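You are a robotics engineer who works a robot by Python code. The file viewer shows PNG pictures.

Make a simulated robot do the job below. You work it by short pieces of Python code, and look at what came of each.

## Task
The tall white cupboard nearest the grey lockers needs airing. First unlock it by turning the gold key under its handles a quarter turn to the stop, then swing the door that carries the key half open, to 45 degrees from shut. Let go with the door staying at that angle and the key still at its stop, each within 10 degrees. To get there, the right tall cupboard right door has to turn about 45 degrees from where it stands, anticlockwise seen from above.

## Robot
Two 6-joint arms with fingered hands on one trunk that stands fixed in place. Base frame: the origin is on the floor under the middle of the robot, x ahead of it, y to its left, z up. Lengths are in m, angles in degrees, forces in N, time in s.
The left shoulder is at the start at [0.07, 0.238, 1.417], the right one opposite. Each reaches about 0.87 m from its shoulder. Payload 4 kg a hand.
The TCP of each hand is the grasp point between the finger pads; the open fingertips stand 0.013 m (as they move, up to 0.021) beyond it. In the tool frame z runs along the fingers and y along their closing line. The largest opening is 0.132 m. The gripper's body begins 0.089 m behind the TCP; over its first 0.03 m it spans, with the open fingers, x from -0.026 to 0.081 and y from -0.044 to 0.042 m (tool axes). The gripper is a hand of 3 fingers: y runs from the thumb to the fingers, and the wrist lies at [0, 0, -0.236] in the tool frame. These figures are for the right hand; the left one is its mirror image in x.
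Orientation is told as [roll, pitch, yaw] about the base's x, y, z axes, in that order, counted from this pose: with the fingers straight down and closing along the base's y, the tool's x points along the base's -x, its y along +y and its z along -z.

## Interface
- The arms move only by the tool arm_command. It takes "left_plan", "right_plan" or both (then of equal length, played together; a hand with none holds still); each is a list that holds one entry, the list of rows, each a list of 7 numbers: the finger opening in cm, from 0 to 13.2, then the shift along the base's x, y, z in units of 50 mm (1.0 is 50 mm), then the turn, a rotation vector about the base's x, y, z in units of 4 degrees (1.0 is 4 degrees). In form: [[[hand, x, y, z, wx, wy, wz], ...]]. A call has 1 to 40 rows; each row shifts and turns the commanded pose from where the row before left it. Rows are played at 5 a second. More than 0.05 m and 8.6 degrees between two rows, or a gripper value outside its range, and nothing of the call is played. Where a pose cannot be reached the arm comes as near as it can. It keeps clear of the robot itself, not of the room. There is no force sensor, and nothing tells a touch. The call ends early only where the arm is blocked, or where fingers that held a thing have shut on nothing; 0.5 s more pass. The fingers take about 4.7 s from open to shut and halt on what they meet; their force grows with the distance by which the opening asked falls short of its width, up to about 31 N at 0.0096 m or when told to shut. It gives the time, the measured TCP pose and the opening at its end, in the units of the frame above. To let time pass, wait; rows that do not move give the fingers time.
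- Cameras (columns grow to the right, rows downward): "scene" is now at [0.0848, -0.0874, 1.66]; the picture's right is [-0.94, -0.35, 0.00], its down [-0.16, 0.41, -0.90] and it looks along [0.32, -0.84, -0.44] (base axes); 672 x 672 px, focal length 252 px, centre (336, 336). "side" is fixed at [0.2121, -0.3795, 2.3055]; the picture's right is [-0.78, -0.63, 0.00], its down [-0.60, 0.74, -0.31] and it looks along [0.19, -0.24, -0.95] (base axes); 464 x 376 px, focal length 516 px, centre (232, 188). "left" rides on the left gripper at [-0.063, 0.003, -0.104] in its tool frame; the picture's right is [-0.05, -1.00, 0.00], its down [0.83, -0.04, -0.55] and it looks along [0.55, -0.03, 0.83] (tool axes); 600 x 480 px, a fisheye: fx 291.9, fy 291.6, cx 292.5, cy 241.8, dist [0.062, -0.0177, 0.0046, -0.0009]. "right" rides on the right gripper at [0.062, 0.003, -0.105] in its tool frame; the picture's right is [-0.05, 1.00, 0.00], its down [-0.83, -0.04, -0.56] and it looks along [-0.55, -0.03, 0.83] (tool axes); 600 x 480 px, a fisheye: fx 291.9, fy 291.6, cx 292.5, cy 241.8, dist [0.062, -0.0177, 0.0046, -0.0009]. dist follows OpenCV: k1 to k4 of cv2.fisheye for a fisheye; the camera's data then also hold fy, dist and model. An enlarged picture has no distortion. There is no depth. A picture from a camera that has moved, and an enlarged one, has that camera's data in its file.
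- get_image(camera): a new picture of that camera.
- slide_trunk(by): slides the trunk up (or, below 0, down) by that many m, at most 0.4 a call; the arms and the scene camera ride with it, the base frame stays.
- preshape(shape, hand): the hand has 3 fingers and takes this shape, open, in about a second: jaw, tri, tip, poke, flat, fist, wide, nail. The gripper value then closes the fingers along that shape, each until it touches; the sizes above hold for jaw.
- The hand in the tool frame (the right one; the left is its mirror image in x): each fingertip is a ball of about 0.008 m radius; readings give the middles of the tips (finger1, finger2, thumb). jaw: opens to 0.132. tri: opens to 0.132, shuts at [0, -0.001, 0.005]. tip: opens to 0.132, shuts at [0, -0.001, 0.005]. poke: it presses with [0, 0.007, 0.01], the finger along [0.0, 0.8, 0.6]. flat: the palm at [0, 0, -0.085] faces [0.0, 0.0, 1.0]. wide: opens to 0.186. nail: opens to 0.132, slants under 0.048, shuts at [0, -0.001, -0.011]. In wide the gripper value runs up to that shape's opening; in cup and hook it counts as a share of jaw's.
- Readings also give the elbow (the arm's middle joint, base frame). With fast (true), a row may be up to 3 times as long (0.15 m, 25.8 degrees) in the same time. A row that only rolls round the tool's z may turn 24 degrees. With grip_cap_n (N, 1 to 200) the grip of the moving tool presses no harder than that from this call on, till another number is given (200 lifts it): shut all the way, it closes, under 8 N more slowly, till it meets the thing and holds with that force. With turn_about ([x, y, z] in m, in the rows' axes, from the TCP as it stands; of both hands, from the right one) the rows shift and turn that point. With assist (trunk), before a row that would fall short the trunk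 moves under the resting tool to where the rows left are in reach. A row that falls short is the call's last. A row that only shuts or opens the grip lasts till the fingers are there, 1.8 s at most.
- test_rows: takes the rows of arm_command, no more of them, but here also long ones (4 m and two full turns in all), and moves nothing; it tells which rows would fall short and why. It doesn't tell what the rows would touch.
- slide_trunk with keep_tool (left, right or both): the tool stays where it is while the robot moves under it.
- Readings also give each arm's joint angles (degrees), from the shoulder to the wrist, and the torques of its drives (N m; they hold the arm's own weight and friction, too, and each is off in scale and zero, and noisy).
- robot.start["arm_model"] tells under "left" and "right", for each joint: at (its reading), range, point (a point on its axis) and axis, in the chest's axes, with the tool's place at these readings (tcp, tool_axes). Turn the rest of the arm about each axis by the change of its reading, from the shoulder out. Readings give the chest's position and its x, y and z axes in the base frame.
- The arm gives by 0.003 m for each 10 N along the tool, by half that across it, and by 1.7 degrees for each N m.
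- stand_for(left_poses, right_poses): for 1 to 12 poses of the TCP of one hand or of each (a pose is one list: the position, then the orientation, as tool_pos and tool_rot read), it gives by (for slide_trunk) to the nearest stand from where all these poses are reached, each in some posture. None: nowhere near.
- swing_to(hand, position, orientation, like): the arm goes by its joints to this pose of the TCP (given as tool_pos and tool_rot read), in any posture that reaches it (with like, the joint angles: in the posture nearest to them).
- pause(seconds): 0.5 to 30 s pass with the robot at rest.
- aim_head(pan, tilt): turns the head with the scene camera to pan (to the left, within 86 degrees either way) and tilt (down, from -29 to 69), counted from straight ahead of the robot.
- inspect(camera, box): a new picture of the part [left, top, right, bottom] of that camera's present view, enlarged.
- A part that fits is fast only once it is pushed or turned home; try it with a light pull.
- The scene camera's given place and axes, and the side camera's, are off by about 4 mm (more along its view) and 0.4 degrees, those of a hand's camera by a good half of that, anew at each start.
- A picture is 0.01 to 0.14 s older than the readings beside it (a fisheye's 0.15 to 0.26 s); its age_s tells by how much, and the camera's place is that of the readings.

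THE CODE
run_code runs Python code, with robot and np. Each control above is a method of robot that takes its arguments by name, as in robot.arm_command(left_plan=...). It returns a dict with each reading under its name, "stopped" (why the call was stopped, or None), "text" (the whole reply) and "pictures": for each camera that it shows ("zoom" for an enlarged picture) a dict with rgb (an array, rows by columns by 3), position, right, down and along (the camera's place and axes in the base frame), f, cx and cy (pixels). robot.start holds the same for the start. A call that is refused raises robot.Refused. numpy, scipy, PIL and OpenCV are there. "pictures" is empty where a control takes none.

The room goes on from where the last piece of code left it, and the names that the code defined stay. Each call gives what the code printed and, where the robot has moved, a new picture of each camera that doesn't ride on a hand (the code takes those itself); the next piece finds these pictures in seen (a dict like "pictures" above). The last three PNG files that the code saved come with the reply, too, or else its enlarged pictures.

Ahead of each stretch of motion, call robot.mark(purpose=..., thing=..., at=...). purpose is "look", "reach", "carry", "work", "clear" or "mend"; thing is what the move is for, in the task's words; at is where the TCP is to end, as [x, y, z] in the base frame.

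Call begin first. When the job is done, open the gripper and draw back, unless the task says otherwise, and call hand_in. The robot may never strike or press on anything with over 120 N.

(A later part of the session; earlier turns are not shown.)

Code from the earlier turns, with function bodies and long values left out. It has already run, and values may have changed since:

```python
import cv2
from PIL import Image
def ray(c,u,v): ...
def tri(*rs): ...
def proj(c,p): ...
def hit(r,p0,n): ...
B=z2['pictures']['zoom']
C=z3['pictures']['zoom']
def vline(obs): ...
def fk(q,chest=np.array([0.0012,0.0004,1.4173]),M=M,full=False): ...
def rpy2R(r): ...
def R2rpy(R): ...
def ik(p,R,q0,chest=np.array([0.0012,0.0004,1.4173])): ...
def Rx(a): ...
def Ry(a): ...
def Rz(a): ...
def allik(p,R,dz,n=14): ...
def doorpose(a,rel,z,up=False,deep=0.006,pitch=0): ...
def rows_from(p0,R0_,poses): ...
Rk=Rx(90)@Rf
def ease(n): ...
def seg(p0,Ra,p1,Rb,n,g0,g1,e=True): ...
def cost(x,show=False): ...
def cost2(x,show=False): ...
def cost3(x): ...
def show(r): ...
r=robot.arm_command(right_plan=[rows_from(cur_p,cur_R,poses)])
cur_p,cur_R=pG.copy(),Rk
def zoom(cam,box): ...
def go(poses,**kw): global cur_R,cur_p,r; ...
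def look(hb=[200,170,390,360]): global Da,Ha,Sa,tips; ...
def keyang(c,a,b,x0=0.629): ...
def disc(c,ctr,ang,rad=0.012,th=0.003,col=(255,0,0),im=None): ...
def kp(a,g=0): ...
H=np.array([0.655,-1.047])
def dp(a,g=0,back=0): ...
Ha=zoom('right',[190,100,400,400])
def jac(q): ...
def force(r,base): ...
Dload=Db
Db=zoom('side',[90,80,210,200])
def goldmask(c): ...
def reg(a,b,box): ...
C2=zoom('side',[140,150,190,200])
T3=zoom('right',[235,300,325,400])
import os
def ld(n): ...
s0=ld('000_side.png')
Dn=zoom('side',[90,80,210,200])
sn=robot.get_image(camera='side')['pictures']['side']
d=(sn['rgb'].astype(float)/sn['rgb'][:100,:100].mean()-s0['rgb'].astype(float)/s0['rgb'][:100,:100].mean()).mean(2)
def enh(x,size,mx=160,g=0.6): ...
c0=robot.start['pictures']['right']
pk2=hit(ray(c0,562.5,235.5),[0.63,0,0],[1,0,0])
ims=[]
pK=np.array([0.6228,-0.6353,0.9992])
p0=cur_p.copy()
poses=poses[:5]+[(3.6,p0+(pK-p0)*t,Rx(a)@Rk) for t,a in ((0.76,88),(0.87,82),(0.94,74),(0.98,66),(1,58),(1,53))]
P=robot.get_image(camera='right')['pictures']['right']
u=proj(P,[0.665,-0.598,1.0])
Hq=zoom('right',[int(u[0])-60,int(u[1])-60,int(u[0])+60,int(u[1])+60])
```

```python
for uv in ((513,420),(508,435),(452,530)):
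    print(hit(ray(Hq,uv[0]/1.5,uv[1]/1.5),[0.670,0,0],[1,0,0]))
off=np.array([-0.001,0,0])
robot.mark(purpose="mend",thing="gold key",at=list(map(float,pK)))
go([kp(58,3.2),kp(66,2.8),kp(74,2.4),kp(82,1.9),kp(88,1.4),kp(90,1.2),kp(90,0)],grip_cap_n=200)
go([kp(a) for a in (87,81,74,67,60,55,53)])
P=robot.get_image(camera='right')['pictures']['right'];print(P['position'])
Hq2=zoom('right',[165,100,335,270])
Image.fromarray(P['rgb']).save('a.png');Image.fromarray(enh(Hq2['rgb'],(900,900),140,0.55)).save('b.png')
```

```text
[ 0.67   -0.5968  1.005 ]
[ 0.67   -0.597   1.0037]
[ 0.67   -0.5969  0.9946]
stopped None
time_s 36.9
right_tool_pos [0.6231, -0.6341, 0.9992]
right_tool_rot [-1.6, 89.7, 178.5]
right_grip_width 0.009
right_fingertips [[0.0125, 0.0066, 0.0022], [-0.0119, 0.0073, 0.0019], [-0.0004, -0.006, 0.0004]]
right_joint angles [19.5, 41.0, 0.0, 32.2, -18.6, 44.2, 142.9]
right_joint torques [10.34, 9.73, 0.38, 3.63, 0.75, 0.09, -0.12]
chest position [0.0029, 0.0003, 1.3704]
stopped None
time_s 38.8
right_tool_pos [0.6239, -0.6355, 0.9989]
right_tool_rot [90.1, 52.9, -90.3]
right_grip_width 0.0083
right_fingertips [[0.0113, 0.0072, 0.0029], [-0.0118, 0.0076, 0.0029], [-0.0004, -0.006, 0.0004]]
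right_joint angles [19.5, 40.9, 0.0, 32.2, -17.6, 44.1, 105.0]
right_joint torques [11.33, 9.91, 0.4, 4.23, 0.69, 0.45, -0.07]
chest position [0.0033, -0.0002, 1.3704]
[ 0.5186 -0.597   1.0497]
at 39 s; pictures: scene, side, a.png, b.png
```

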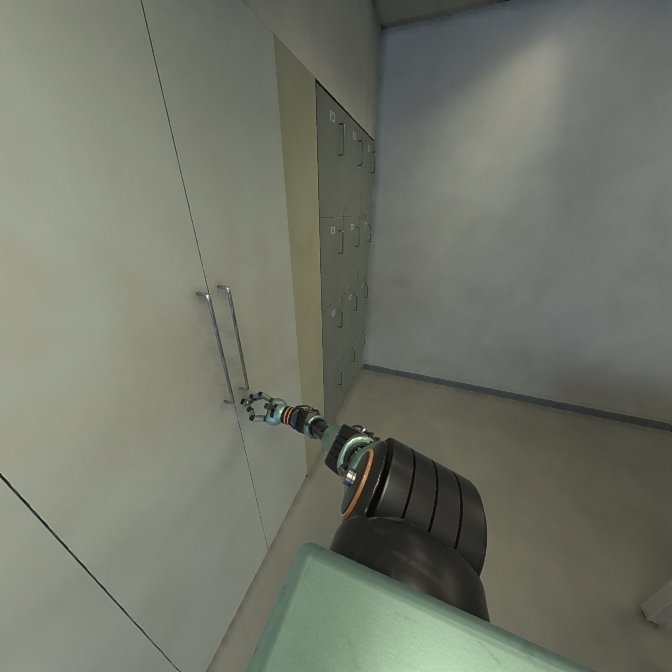

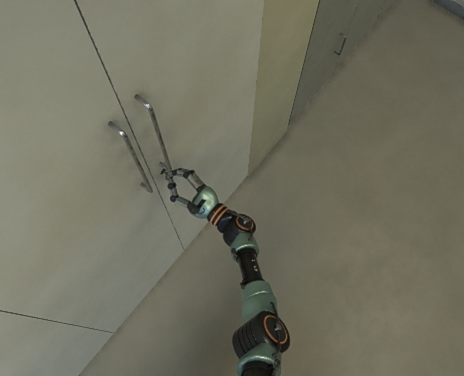

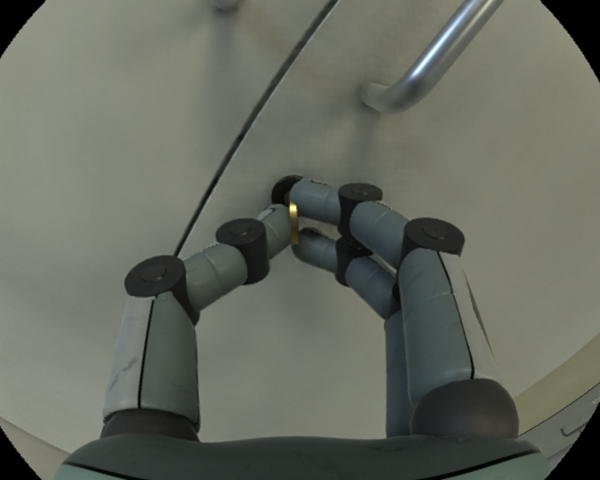

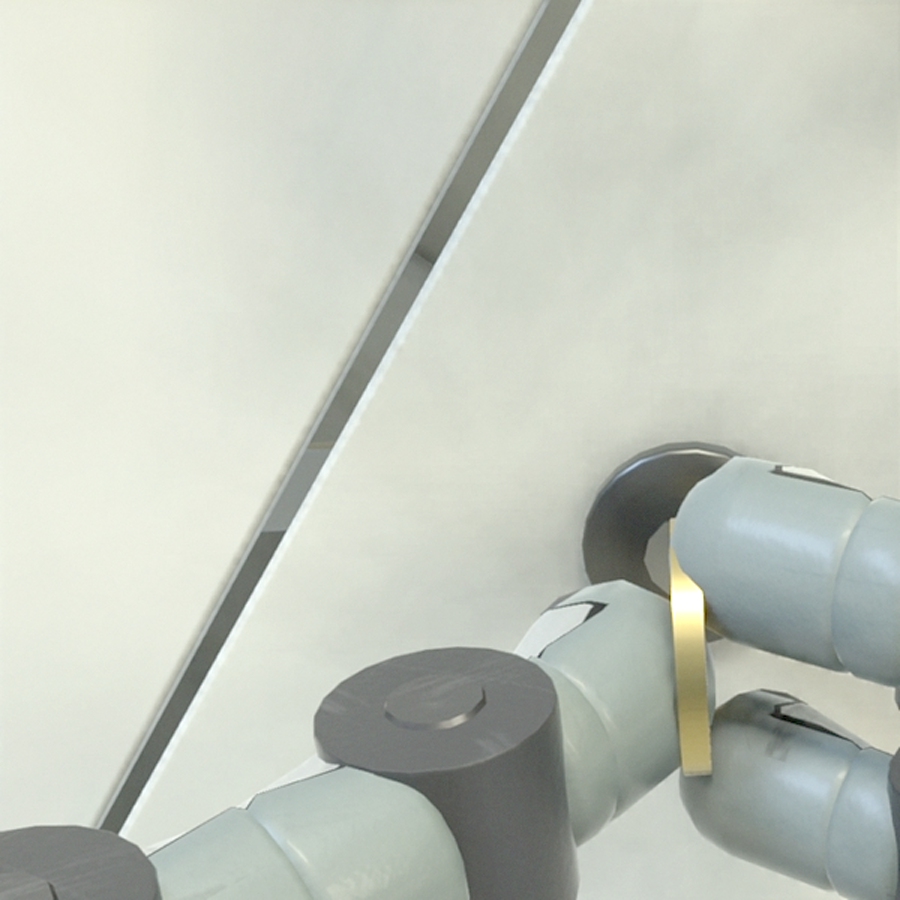

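```python
for uv in ((425,258),(320,445),(272,531)):
    print(hit(ray(Hq2,uv[0]/1.5,uv[1]/1.5),[0.670,0,0],[1,0,0]),hit(ray(Hq2,uv[0]/1.5,uv[1]/1.5),[1.05,0,0],[1,0,0]))
go([kp(a) for a in (49,43,36,29,22,15,8,2,-4,-9,-13)])
look([230,160,360,290])
```

```text
[ 0.67   -0.5959  1.0041] [ 1.05   -0.593   0.8895]
[ 0.67   -0.5957  0.9789] [ 1.05   -0.5924  0.8013]
[ 0.67   -0.5956  0.966 ] [ 1.05   -0.5922  0.7559]
stopped None
time_s 41.4
right_tool_pos [0.6229, -0.6358, 0.9988]
right_tool_rot [90.1, -12.6, -90.2]
right_grip_width 0.0057
right_fingertips [[0.0119, 0.0102, 0.0039], [-0.0124, 0.0056, 0.0032], [0.0003, -0.0063, 0.0024]]
right_joint angles [19.9, 41.0, 0.0, 31.6, -18.1, 44.6, 39.7]
right_joint torques [10.52, 8.5, 0.4, 3.3, 0.11, 0.42, -0.2]
chest position [0.0023, 0.0, 1.3712]
tips [array([ 0.6268, -0.622 ,  1.0062]), array([ 0.6261, -0.6467,  1.007 ]), array([ 0.6253, -0.6369,  0.9926])]
at 41 s; pictures: scene, side, 122_zoom.png, 123_zoom.png, 124_zoom.png
```

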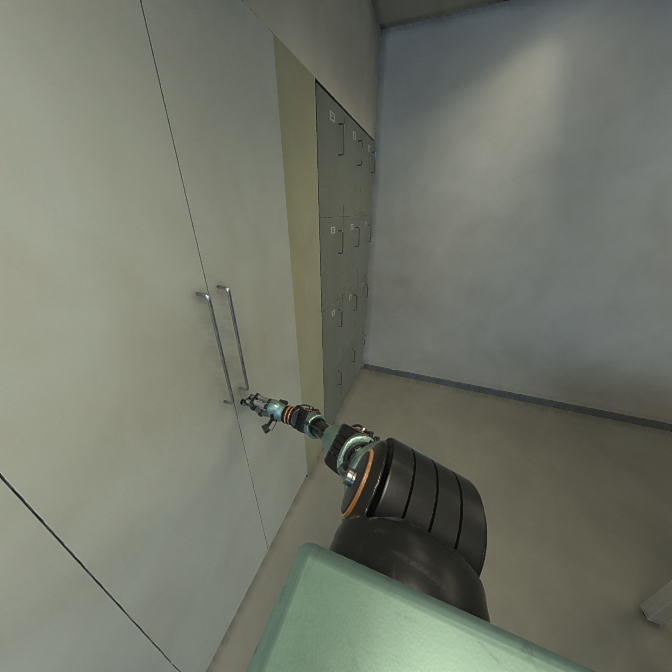

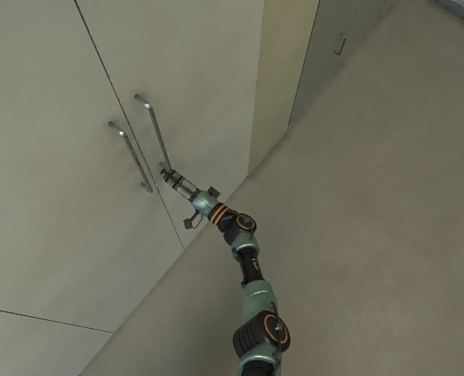

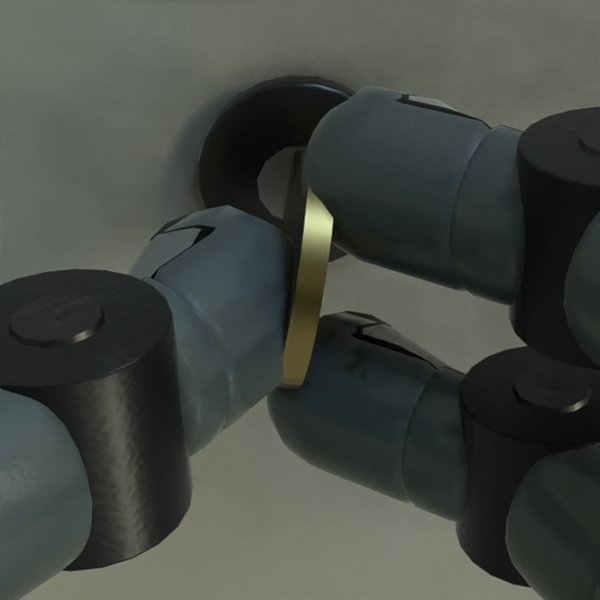

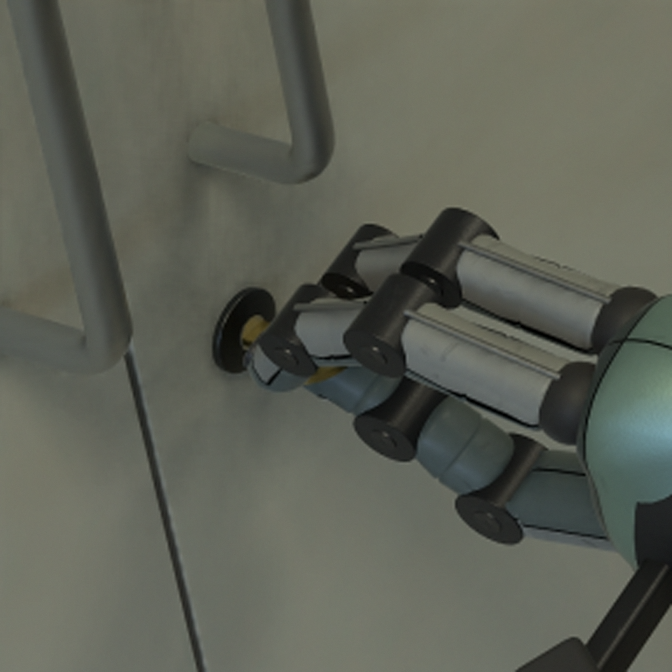

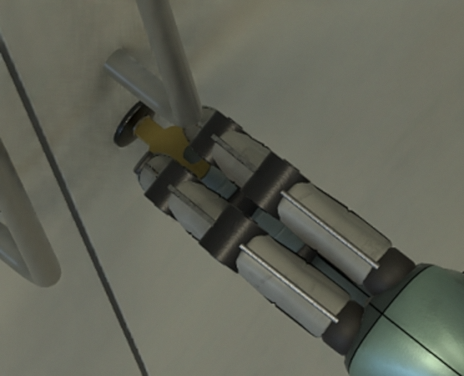

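```python
names=sorted(n for n in os.listdir('pics') if n.endswith('_side.png'))[-4:]
for n in names:
    x=ld(n);print(n,'left',reg(s0,x,(100,116,126,145)),'right',reg(s0,x,(130,86,162,118)))
def doorshift():
    Dn=zoom('side',[90,80,210,200])
    g=lambda c:cv2.GaussianBlur(cv2.cvtColor(c['rgb'],cv2.COLOR_RGB2GRAY).astype(np.float32),(0,0),1)
    out=[]
    for (l,t,rr,bb),m in (((120,150,162,195),6),((178,38,250,105),90)):
        res=cv2.matchTemplate(g(Dn)[t-5:bb+m,l-5:rr+m],g(B)[t:bb,l:rr],cv2.TM_CCOEFF_NORMED)
        res=cv2.resize(res,None,fx=8,fy=8,interpolation=cv2.INTER_CUBIC)
        _,mx,_,loc=cv2.minMaxLoc(res);d=(np.array(loc)+0.5)/8-0.5-5
        a=hit(ray(B,(l+rr)/2,(t+bb)/2),[0,0,1.42],[0,0,1]);b=hit(ray(B,(l+rr)/2+d[0],(t+bb)/2+d[1]),[0,0,1.42],[0,0,1])
        out.append((((b-a)[:2]*1000).round(1),round(mx,2)))
    return out
print(doorshift())
print(keyang(Ha,(318,190),(291,386)))
```

```text
111_side.png left (array([0.09, 0.09], dtype=float32), 0.978) right (array([0.89, 0.58], dtype=float32), 0.965)
115_side.png left (array([0.08, 0.06], dtype=float32), 0.985) right (array([0.04, 0.04], dtype=float32), 0.99)
120_side.png left (array([0.07, 0.04], dtype=float32), 0.979) right (array([0.27, 0.16], dtype=float32), 0.862)
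125_side.png left (array([0.08, 0.04], dtype=float32), 0.985) right (array([0.08, 0.03], dtype=float32), 0.982)
[(array([-0.5,  0.1]), 1.0), (array([-0.3,  0. ]), 1.0)]
(np.float64(-3.141379771963928), array([ 0.629 , -0.6362,  1.0015]))
at 41 s; pictures: 126_zoom.png
```

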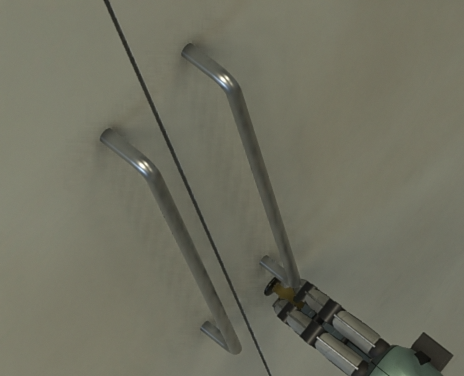

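```python
def kd(a,roll,g=0):
    R=Rx(roll)@Rk;p=pK+R@off
    H3=np.r_[H,0]
    return (g,H3+Rz(a)@(p-H3),Rz(a)@R)
baseK=[10.4,8.7,0.37,3.75,0.48,0.35,-0.08]
robot.mark(purpose="work",thing="door that carries the key",at=list(map(float,kd(5,0)[1])))
go([kd(0.05,-8),kd(0.25,-3),kd(0.55,0),kd(0.85,0)])
print(force(r,baseK),cur_p);print(doorshift())
Ha=zoom('right',[230,160,360,290])
```

```text
stopped None
time_s 42.5
right_tool_pos [0.6196, -0.6348, 0.9993]
right_tool_rot [90.3, 0.0, -89.5]
right_grip_width 0.0053
right_fingertips [[0.0121, 0.0075, 0.0026], [-0.0118, 0.0071, 0.004], [0.0004, -0.0055, 0.0009]]
right_joint angles [19.3, 41.4, 0.0, 31.5, -18.0, 45.8, 52.7]
right_joint torques [7.75, 8.72, 0.39, 2.99, 0.22, 0.46, -0.1]
chest position [0.003, 0.0007, 1.3716]
(array([-6.7866,  1.8489,  0.0878]), array([-0.1843,  0.0718,  0.3331, -0.0821, -0.2677, -0.02  ])) [ 0.6167 -0.6368  0.9992]
[(array([-0.5,  0.1]), 1.0), (array([-3.4, -0.3]), 0.99)]
at 43 s; pictures: scene, side, 128_zoom.png, 129_zoom.png
```

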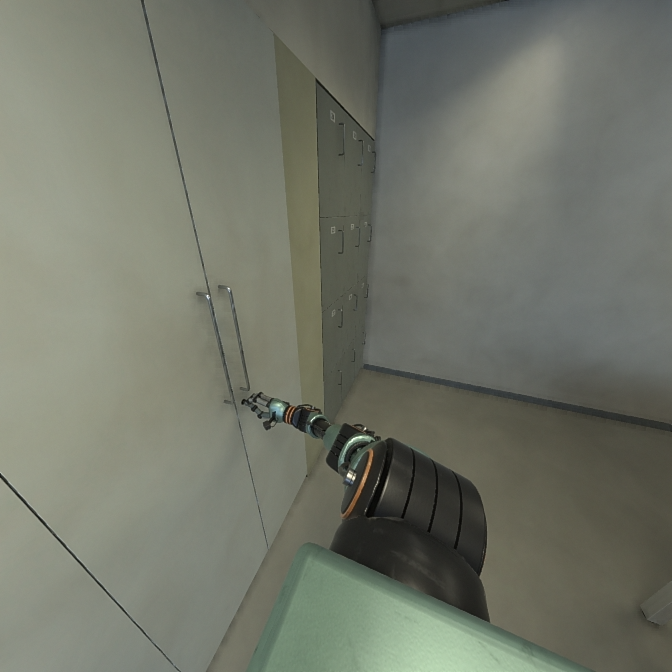

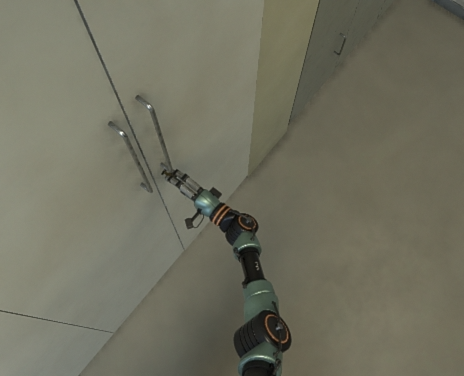

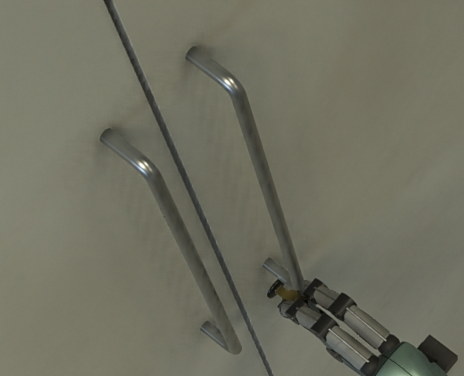

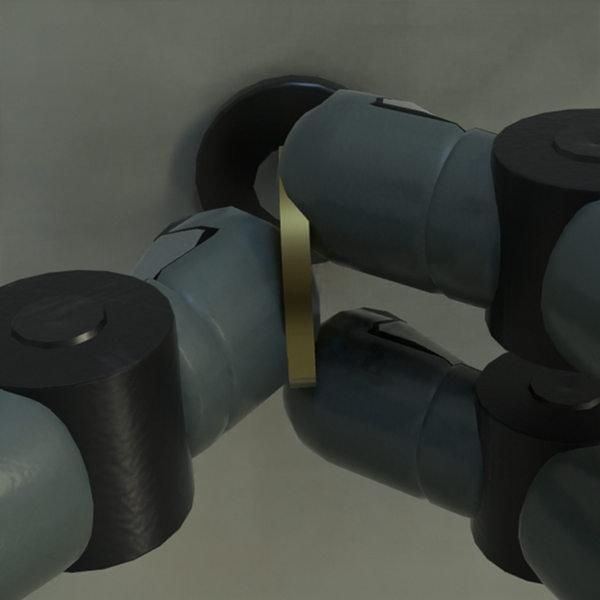

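```python
go([kd(a,0) for a in (1.3,2,2.8,3.6,4.3,4.8,5)])
print(force(r,baseK),cur_p);print(doorshift())
Ha=zoom('right',[230,160,360,290]);Sa=zoom('scene',[215,365,290,440])
```

```text
stopped None
time_s 44.4
right_tool_pos [0.5871, -0.64, 0.9985]
right_tool_rot [90.1, 0.1, -85.3]
right_grip_width 0.0053
right_fingertips [[0.0121, 0.0075, 0.0026], [-0.0118, 0.0071, 0.004], [0.0004, -0.0055, 0.0009]]
right_joint angles [15.4, 44.2, 0.0, 31.9, -17.8, 51.8, 55.2]
right_joint torques [7.95, 9.57, 0.24, 2.51, 0.33, 0.13, -0.12]
chest position [0.0022, -0.0004, 1.3709]
(array([-5.9756, -0.3874, -0.1373]), array([-0.1657,  0.091 ,  0.2942, -0.1233, -0.2261, -0.04  ])) [ 0.5871 -0.6407  0.9992]
[(array([-0.6,  0. ]), 0.95), (array([-36.1,  -4.3]), 0.94)]
at 44 s; pictures: scene, side, 132_zoom.png, 133_zoom.png, 134_zoom.png
```

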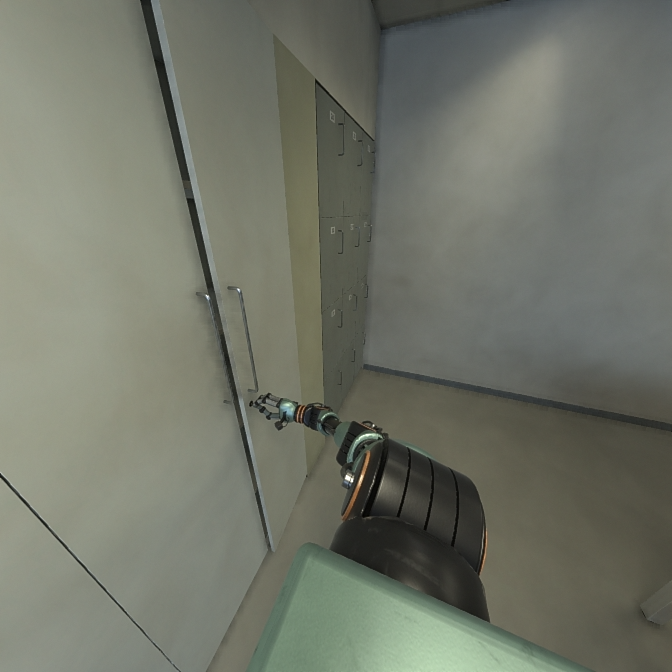

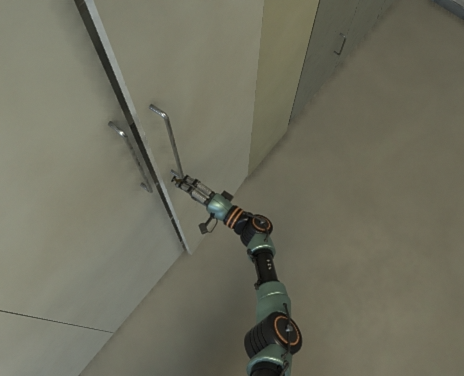

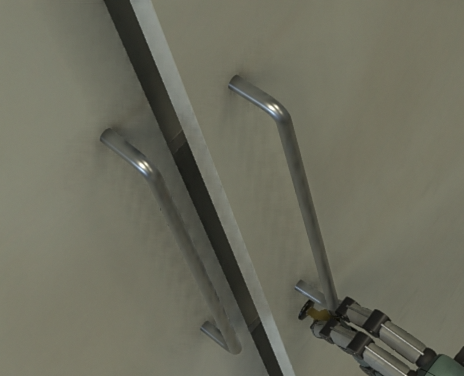

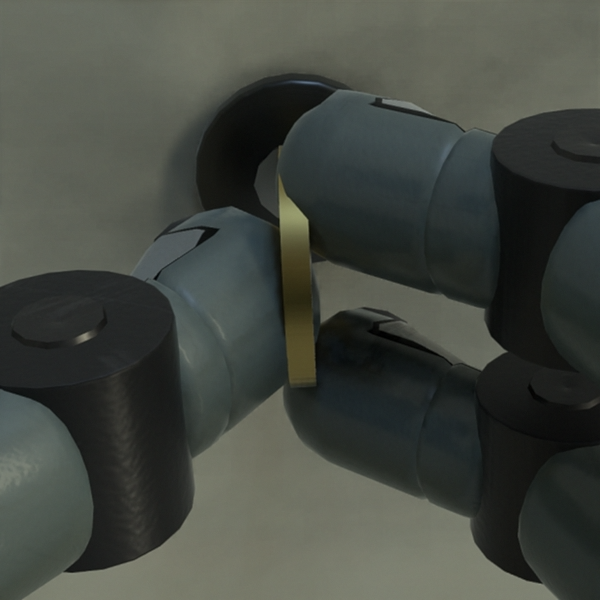

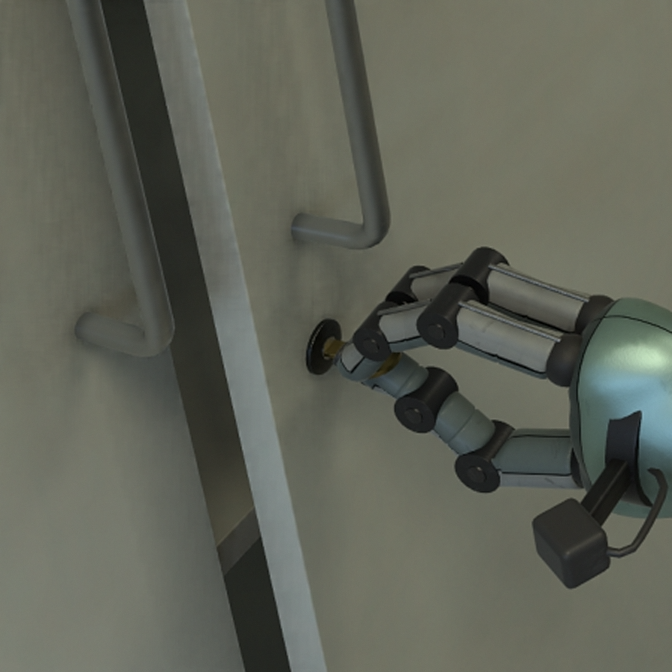

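```python
robot.mark(purpose="work",thing="gold key",at=list(map(float,kd(5,100)[1])))
go([kd(5,a) for a in (3,9,16,24,32,40,48,56,64,72,80,87,93,98,101)])
print(force(r,baseK),cur_p);print(doorshift())
Ha=zoom('right',[230,160,360,290]);Sa=zoom('scene',[215,365,290,440])
```

```text
stopped None
time_s 47.9
right_tool_pos [0.587, -0.6349, 0.9948]
right_tool_rot [-88.5, 79.1, 96.6]
right_grip_width 0.0021
right_fingertips [[0.0117, 0.0026, 0.0024], [-0.0115, -0.0005, 0.0014], [0.0002, -0.0035, 0.0005]]
right_joint angles [15.2, 44.0, 0.0, 32.2, -18.3, 51.7, 156.1]
right_joint torques [13.67, 14.79, 0.34, 4.18, 2.31, -0.03, -0.01]
chest position [0.0025, 0.0002, 1.3721]
(array([-0.7807, -6.7811,  6.9209]), array([-0.0111, -0.0152,  0.0074,  0.0693, -0.0111,  0.07  ])) [ 0.587  -0.6395  0.9982]
[(array([-0.6,  0. ]), 0.95), (array([-34.8,  -4.1]), 0.94)]
at 48 s; pictures: scene, side, 137_zoom.png, 138_zoom.png, 139_zoom.png
```

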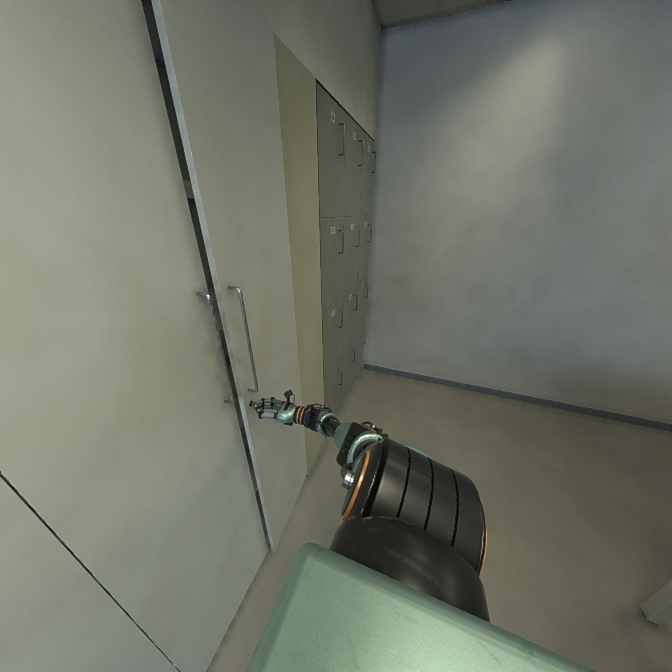

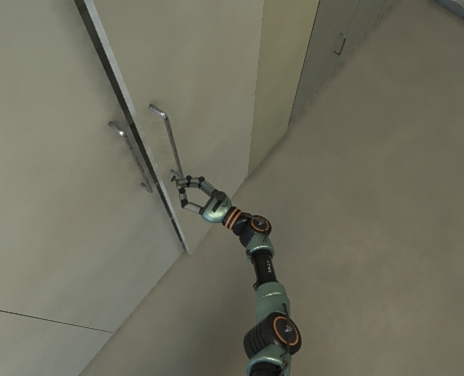

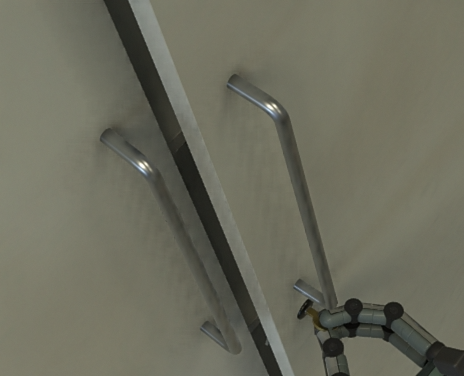

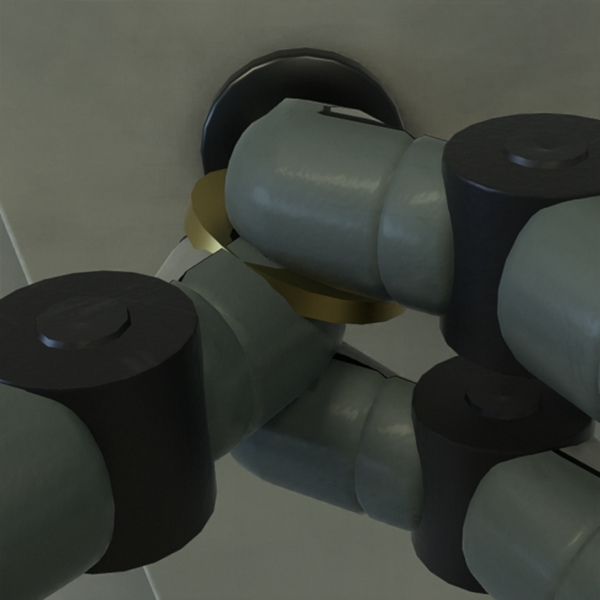

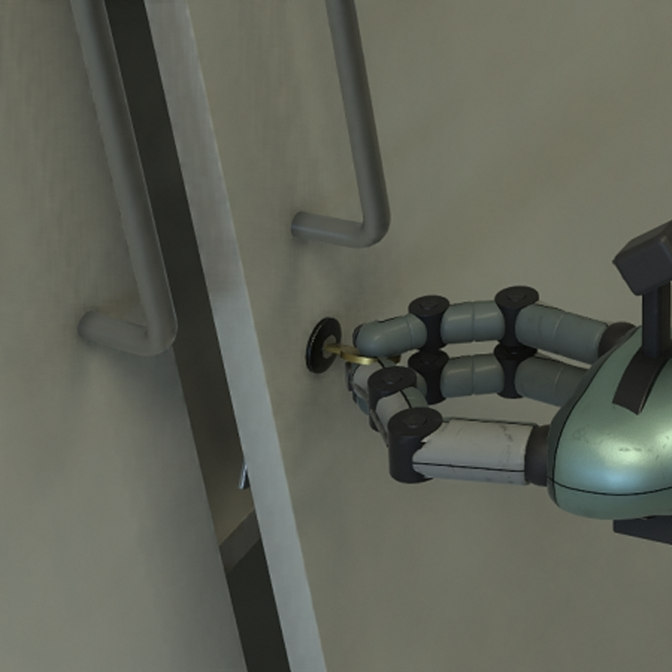

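```python
pK=np.array([0.6247,-0.6353,0.9992]);off=np.array([0.001,0,0])
robot.mark(purpose="mend",thing="gold key",at=list(map(float,kd(4.85,36)[1])))
go([(3.0,cur_p,cur_R)]+[kd(4.85,a,g) for a,g in ((96,3),(88,3),(80,3),(72,3),(64,2.7),(56,2.4),(48,2.1),(41,1.8),(36,1.8))])
print(force(r,baseK),cur_p);print(doorshift())
Ha=zoom('right',[230,160,360,290]);Sa=zoom('scene',[215,365,290,440])
```

```text
stopped None
time_s 51.0
right_tool_pos [0.5893, -0.6381, 0.9999]
right_tool_rot [89.7, 36.0, -85.4]
right_grip_width 0.0182
right_fingertips [[0.0127, 0.0161, 0.0047], [-0.0119, 0.0159, 0.0052], [0.0, -0.0174, 0.0037]]
right_joint angles [15.0, 44.2, 0.0, 33.1, -18.2, 50.6, 91.7]
right_joint torques [8.9, 9.84, 0.41, 3.53, 0.49, 0.29, -0.06]
chest position [0.0037, -0.0007, 1.3711]
(array([-5.3335,  0.2026,  1.438 ]), array([-0.2684,  0.1301,  0.4696, -0.1387, -0.3741,  0.02  ])) [ 0.5899 -0.6385  0.9998]
[(array([-0.3,  0. ]), 0.98), (array([-21.1,  -2. ]), 0.96)]
at 51 s; pictures: scene, side, 142_zoom.png, 143_zoom.png, 144_zoom.png
```

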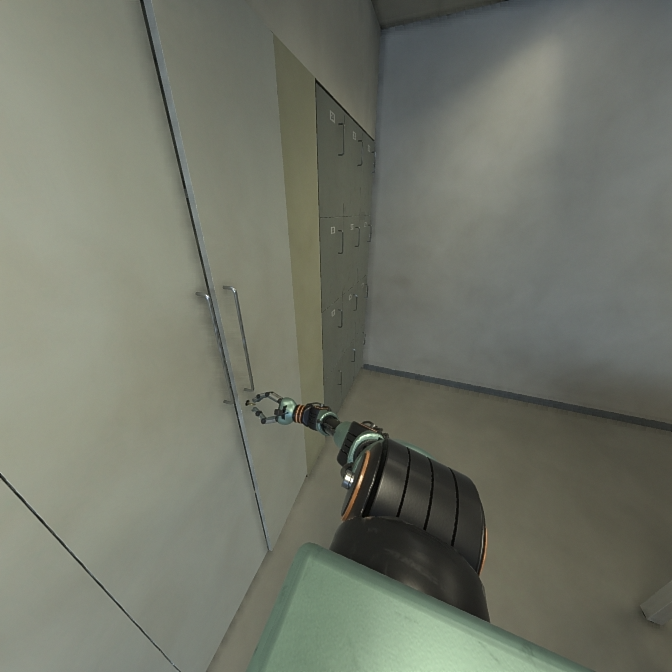

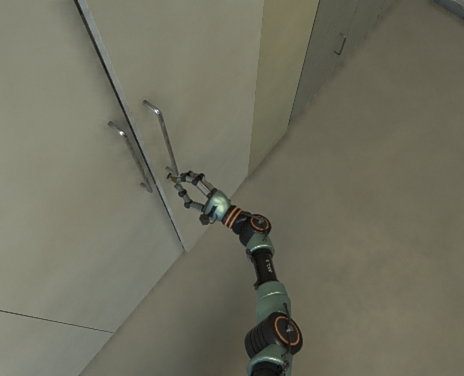

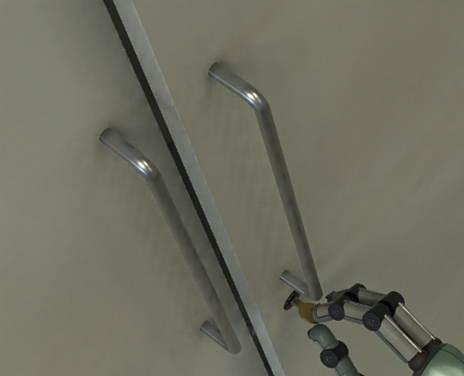

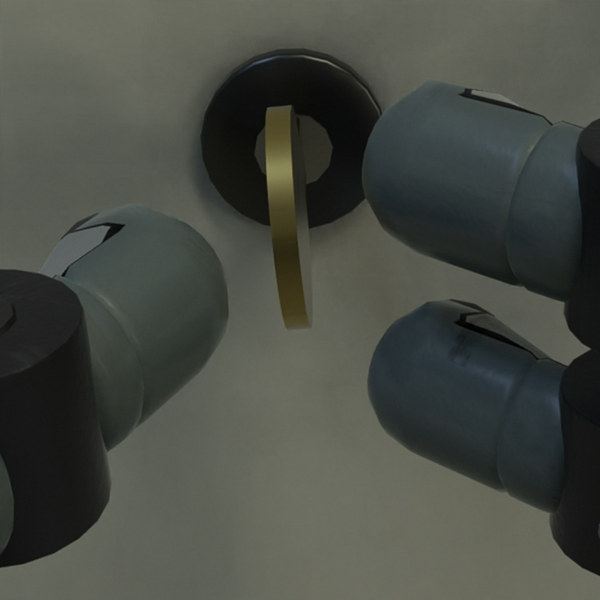

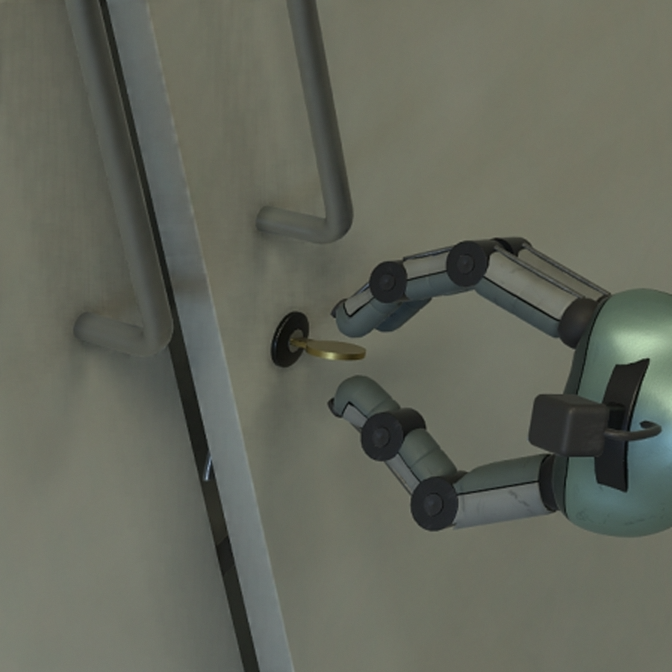

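```python
print(keyang(Ha,(280,106),(298,328),0.608))
robot.mark(purpose="reach",thing="gold key",at=list(map(float,kd(2.9,35)[1])))
go([kd(a,35,1.4) for a in (4.4,3.5,2.9)])
print(cur_p);print(doorshift())
Ha=zoom('right',[230,160,360,290])
Image.fromarray(np.hstack([Ha['rgb'],ld('052_zoom.png')['rgb']])).save('a.png')
```

```text
(np.float64(34.63185779379004), array([ 0.608 , -0.6341,  1.0003]))
stopped None
time_s 52.1
right_tool_pos [0.6041, -0.6346, 1.0004]
right_tool_rot [89.9, 34.8, -87.4]
right_grip_width 0.0139
right_fingertips [[0.0118, 0.0148, 0.0052], [-0.0123, 0.0151, 0.0062], [0.0, -0.0161, 0.004]]
right_joint angles [16.3, 43.0, 0.0, 33.8, -17.9, 47.4, 89.4]
right_joint torques [9.38, 9.71, 0.39, 3.53, 0.56, 0.3, -0.08]
chest position [0.0037, -0.0007, 1.3711]
[ 0.6039 -0.6365  0.9998]
[(array([-0.3,  0. ]), 0.98), (array([-21.1,  -2. ]), 0.96)]
at 52 s; pictures: scene, side, a.png
```

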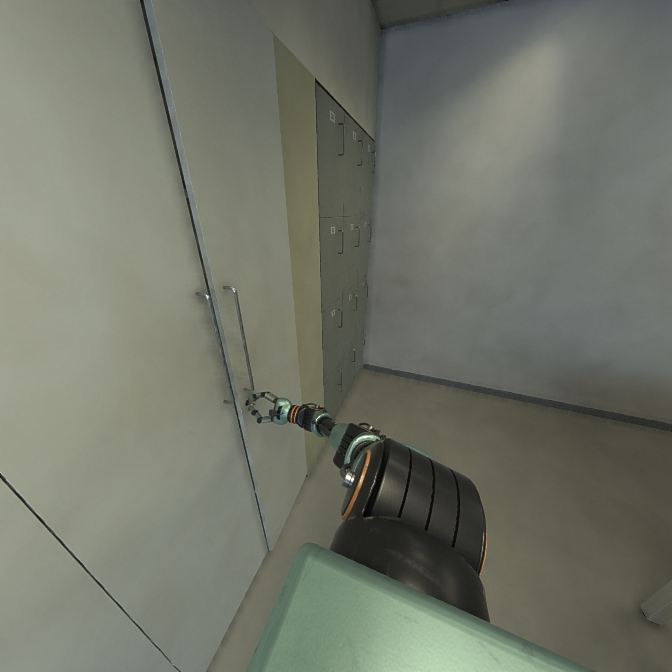

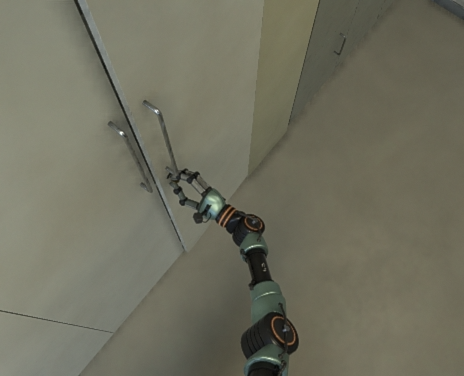

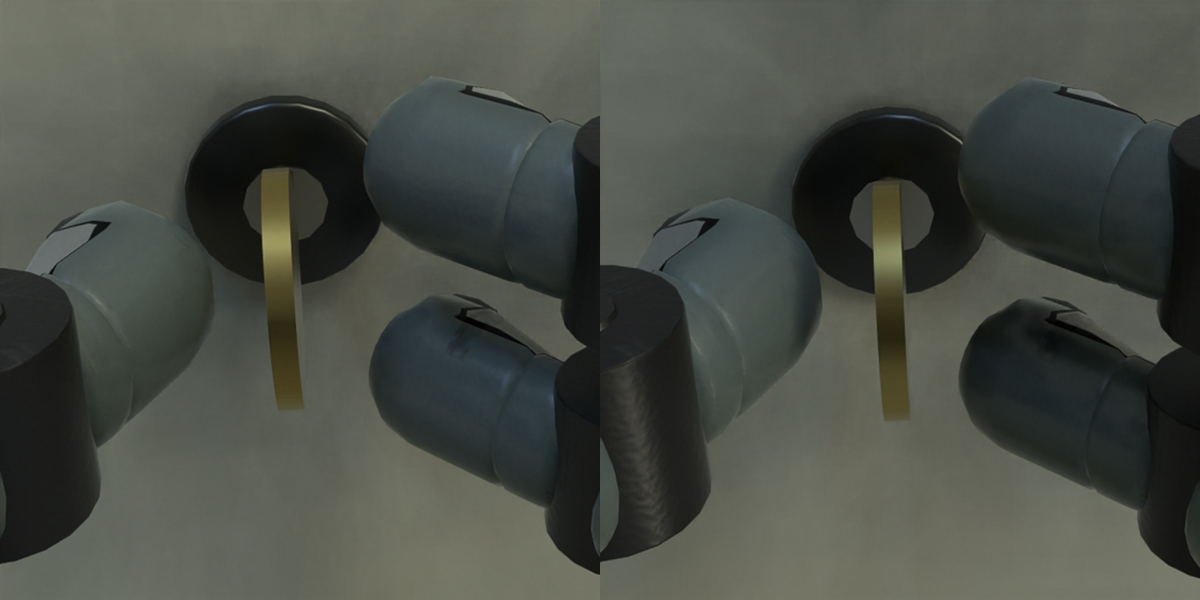

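```python
off=np.array([0.0018,0,0]);pK=np.array([0.6252,-0.6353,0.9992])
robot.mark(purpose="work",thing="gold key",at=list(map(float,kd(3.6,101)[1])))
go([kd(2.9,35),kd(2.9,35),kd(2.9,35)]+[kd(d,a) for d,a in ((3.2,36),(3.5,39),(3.6,44),(3.6,50),(3.6,57),(3.6,64),(3.6,71),(3.6,78),(3.6,85),(3.6,91),(3.6,96),(3.6,99),(3.6,101))])
print(force(r,baseK),cur_p);print(doorshift())
Ha=zoom('right',[230,160,360,290]);Sa=zoom('scene',[215,365,290,440])
```

```text
stopped None
time_s 56.0
right_tool_pos [0.6014, -0.6361, 1.0005]
right_tool_rot [-86.9, 79.0, 96.6]
right_grip_width 0.0
right_fingertips [[0.0123, 0.0044, 0.004], [-0.0123, 0.0068, 0.0058], [0.0, -0.0071, 0.003]]
right_joint angles [16.0, 43.5, 0.0, 33.6, -18.7, 48.3, 156.5]
right_joint torques [11.22, 11.42, 0.32, 3.78, 1.38, 0.29, 0.05]
chest position [0.0038, -0.0002, 1.3714]
(array([-2.3946, -2.4332,  3.3147]), array([-0.0469, -0.0344,  0.0502,  0.1926, -0.0569,  0.13  ])) [ 0.5994 -0.6383  1.001 ]
[(array([-0.3,  0. ]), 0.96), (array([-25. ,  -2.5]), 0.96)]
at 56 s; pictures: scene, side, 151_zoom.png, 152_zoom.png, 153_zoom.png
```

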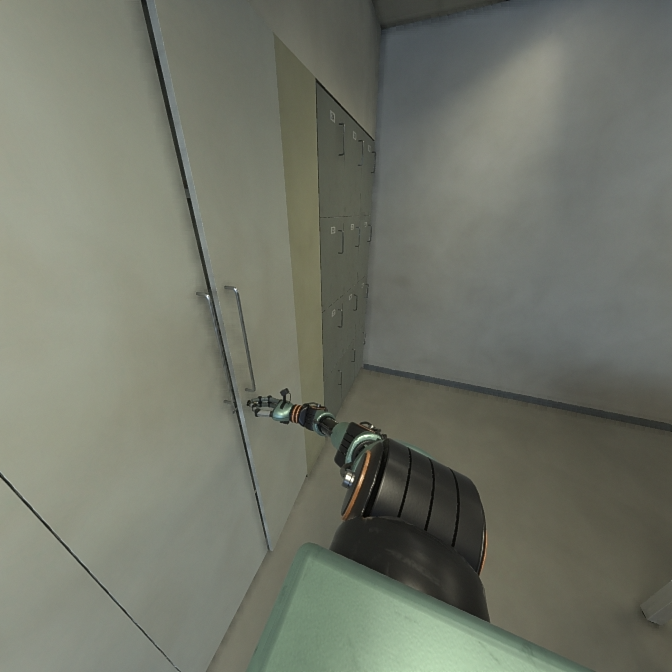

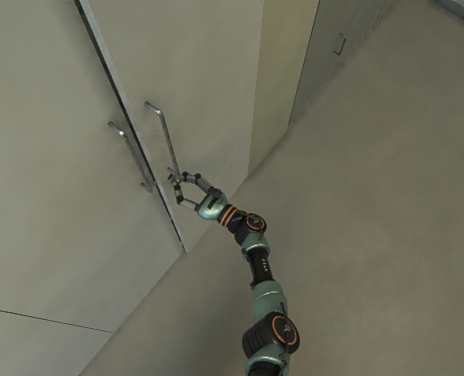

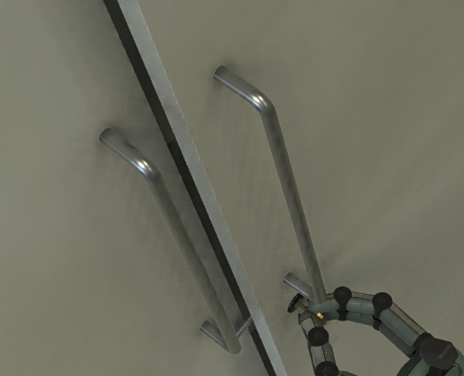

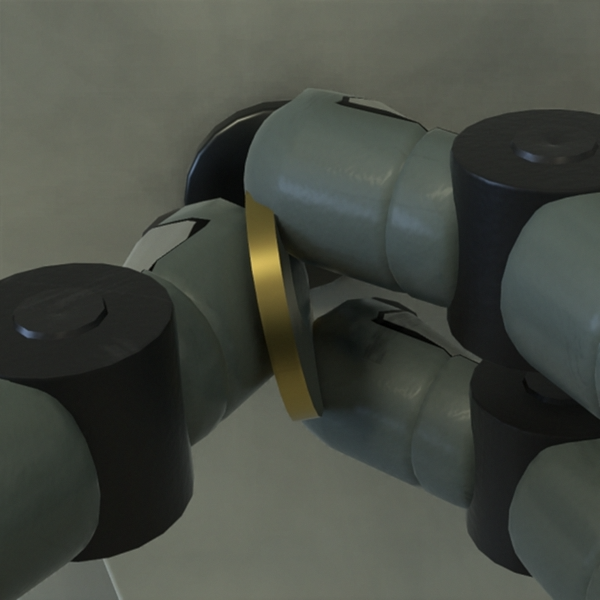

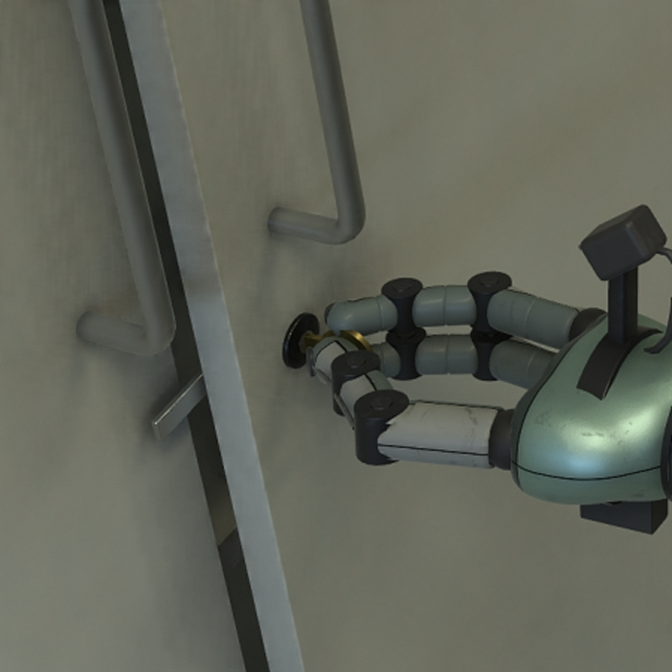

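```python
robot.mark(purpose="clear",thing="gold key",at=list(map(float,kd(3.05,100)[1])))
go([kd(3.3,100.5),kd(3.05,100),kd(3.05,100,3.6)])
_,pH,RH=dp(2.9)
robot.mark(purpose="reach",thing="handle of the door that carries the key",at=list(map(float,pH)))
go(seg(cur_p,cur_R,pH,RH,8,3.6,3.6))
print(doorshift());base2=r['right_joint torques']
Ha=zoom('right',[190,100,400,400]);Sa=zoom('scene',[215,355,290,430])
```

```text
stopped None
time_s 57.7
right_tool_pos [0.6031, -0.6368, 1.0012]
right_tool_rot [-88.1, 79.9, 94.9]
right_grip_width 0.0373
right_fingertips [[0.0117, 0.025, 0.0046], [-0.012, 0.0257, 0.0053], [-0.0002, -0.0279, 0.0044]]
right_joint angles [16.7, 43.3, 0.0, 33.2, -18.7, 47.9, 155.2]
right_joint torques [9.56, 8.94, 0.43, 3.58, 0.48, 0.31, -0.11]
chest position [0.002, 0.0, 1.3718]
stopped None
time_s 59.8
right_tool_pos [0.5982, -0.6373, 1.1183]
right_tool_rot [16.4, 89.6, -160.7]
right_grip_width 0.037
right_fingertips [[0.0124, 0.0256, 0.0048], [-0.012, 0.0257, 0.0053], [-0.0006, -0.0269, 0.0042]]
right_joint angles [-4.5, 61.0, 0.0, 67.3, 5.2, 27.3, 146.0]
right_joint torques [7.45, 11.23, 0.39, 2.52, 0.31, 0.39, -0.08]
chest position [0.0018, -0.0002, 1.3718]
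[(array([-0.3,  0. ]), 0.97), (array([-21.,  -2.]), 0.96)]
at 60 s; pictures: scene, side, 157_zoom.png, 158_zoom.png, 159_zoom.png
```

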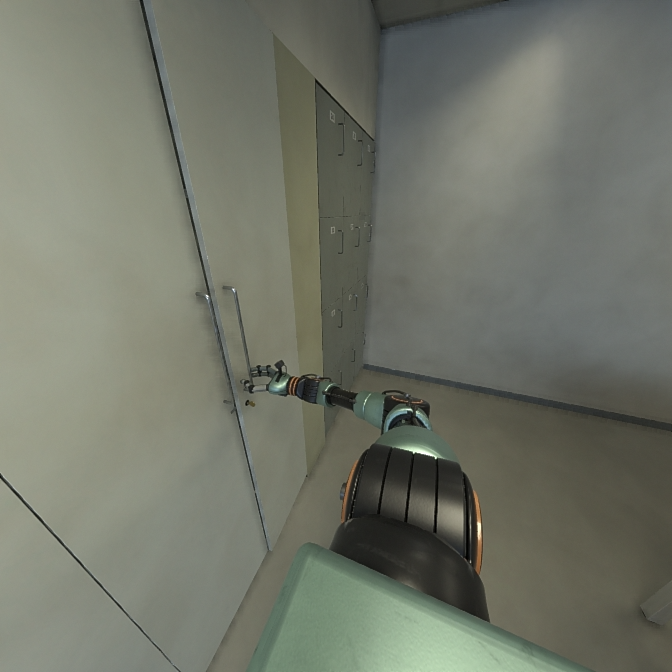

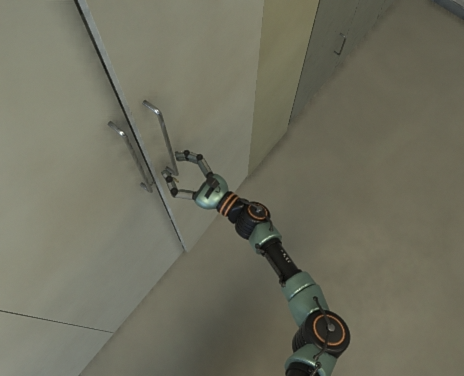

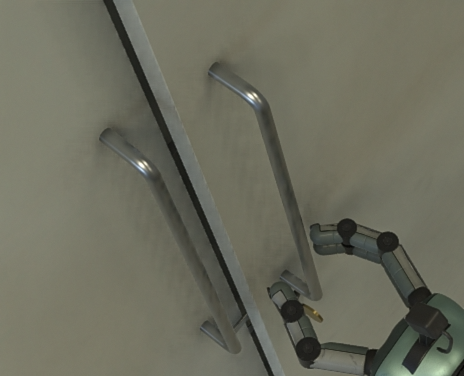

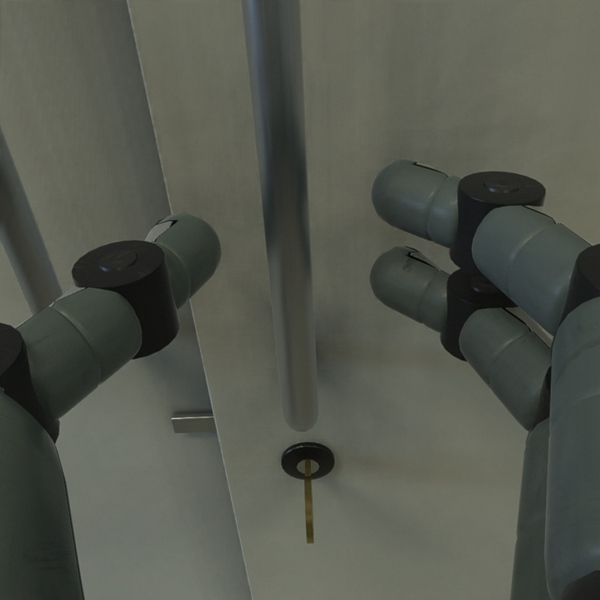

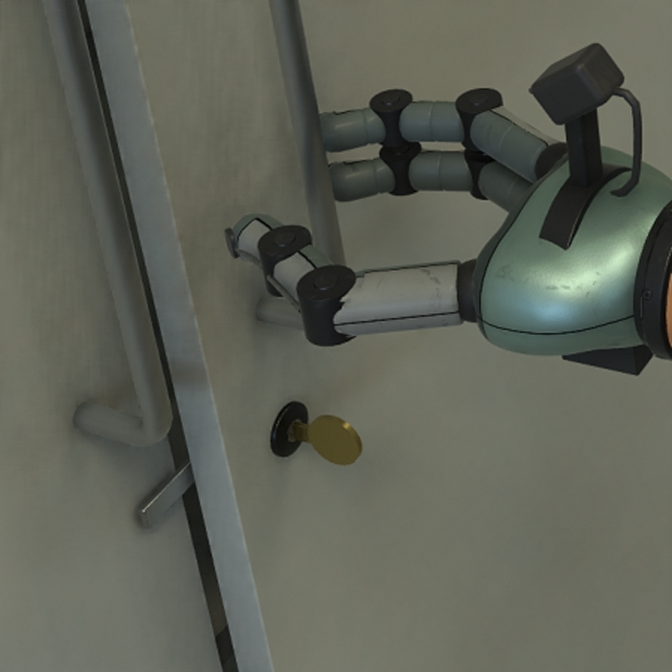

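```python
H=np.array([0.650,-1.047]);bar=np.array([0.6145,-0.6345])
go([dp(2.9,0)]*5,grip_cap_n=15)
robot.mark(purpose="work",thing="door that carries the key",at=list(map(float,dp(45)[1])))
go([dp(a) for a in (3.3,4,5,6.4,8,9.8,11.7,13.6,15.5,17.4,19.2,20.8,22.2,23.3,24)])
print(cur_p)
Ha=zoom('right',[190,100,400,400]);Da=zoom('side',[130,100,330,300])
```

```text
stopped None
time_s 61.2
right_tool_pos [0.5988, -0.6376, 1.1177]
right_tool_rot [25.5, 89.6, -151.7]
right_grip_width 0.0059
right_fingertips [[0.0125, 0.0099, 0.0052], [-0.0121, 0.0097, 0.0051], [-0.0001, -0.0124, 0.0047]]
right_joint angles [-4.8, 61.1, 0.0, 67.7, 6.0, 27.1, 145.4]
right_joint torques [7.51, 10.52, 0.28, 2.06, 0.29, 0.31, -0.1]
chest position [0.0018, -0.0002, 1.3718]
stopped None
time_s 64.8
right_tool_pos [0.4545, -0.6825, 1.118]
right_tool_rot [-14.8, 89.5, -179.3]
right_grip_width 0.0002
right_fingertips [[0.0118, 0.0006, 0.004], [-0.0112, 0.0023, 0.0031], [-0.0005, -0.004, 0.0016]]
right_joint angles [-39.1, 79.2, 0.0, 57.1, 36.9, 64.6, 138.0]
right_joint torques [3.95, 9.81, 0.29, -2.38, 0.53, 0.34, -0.07]
chest position [0.0012, -0.0019, 1.3709]
[ 0.4536 -0.6835  1.118 ]
at 65 s; pictures: scene, side, 163_zoom.png, 164_zoom.png
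```

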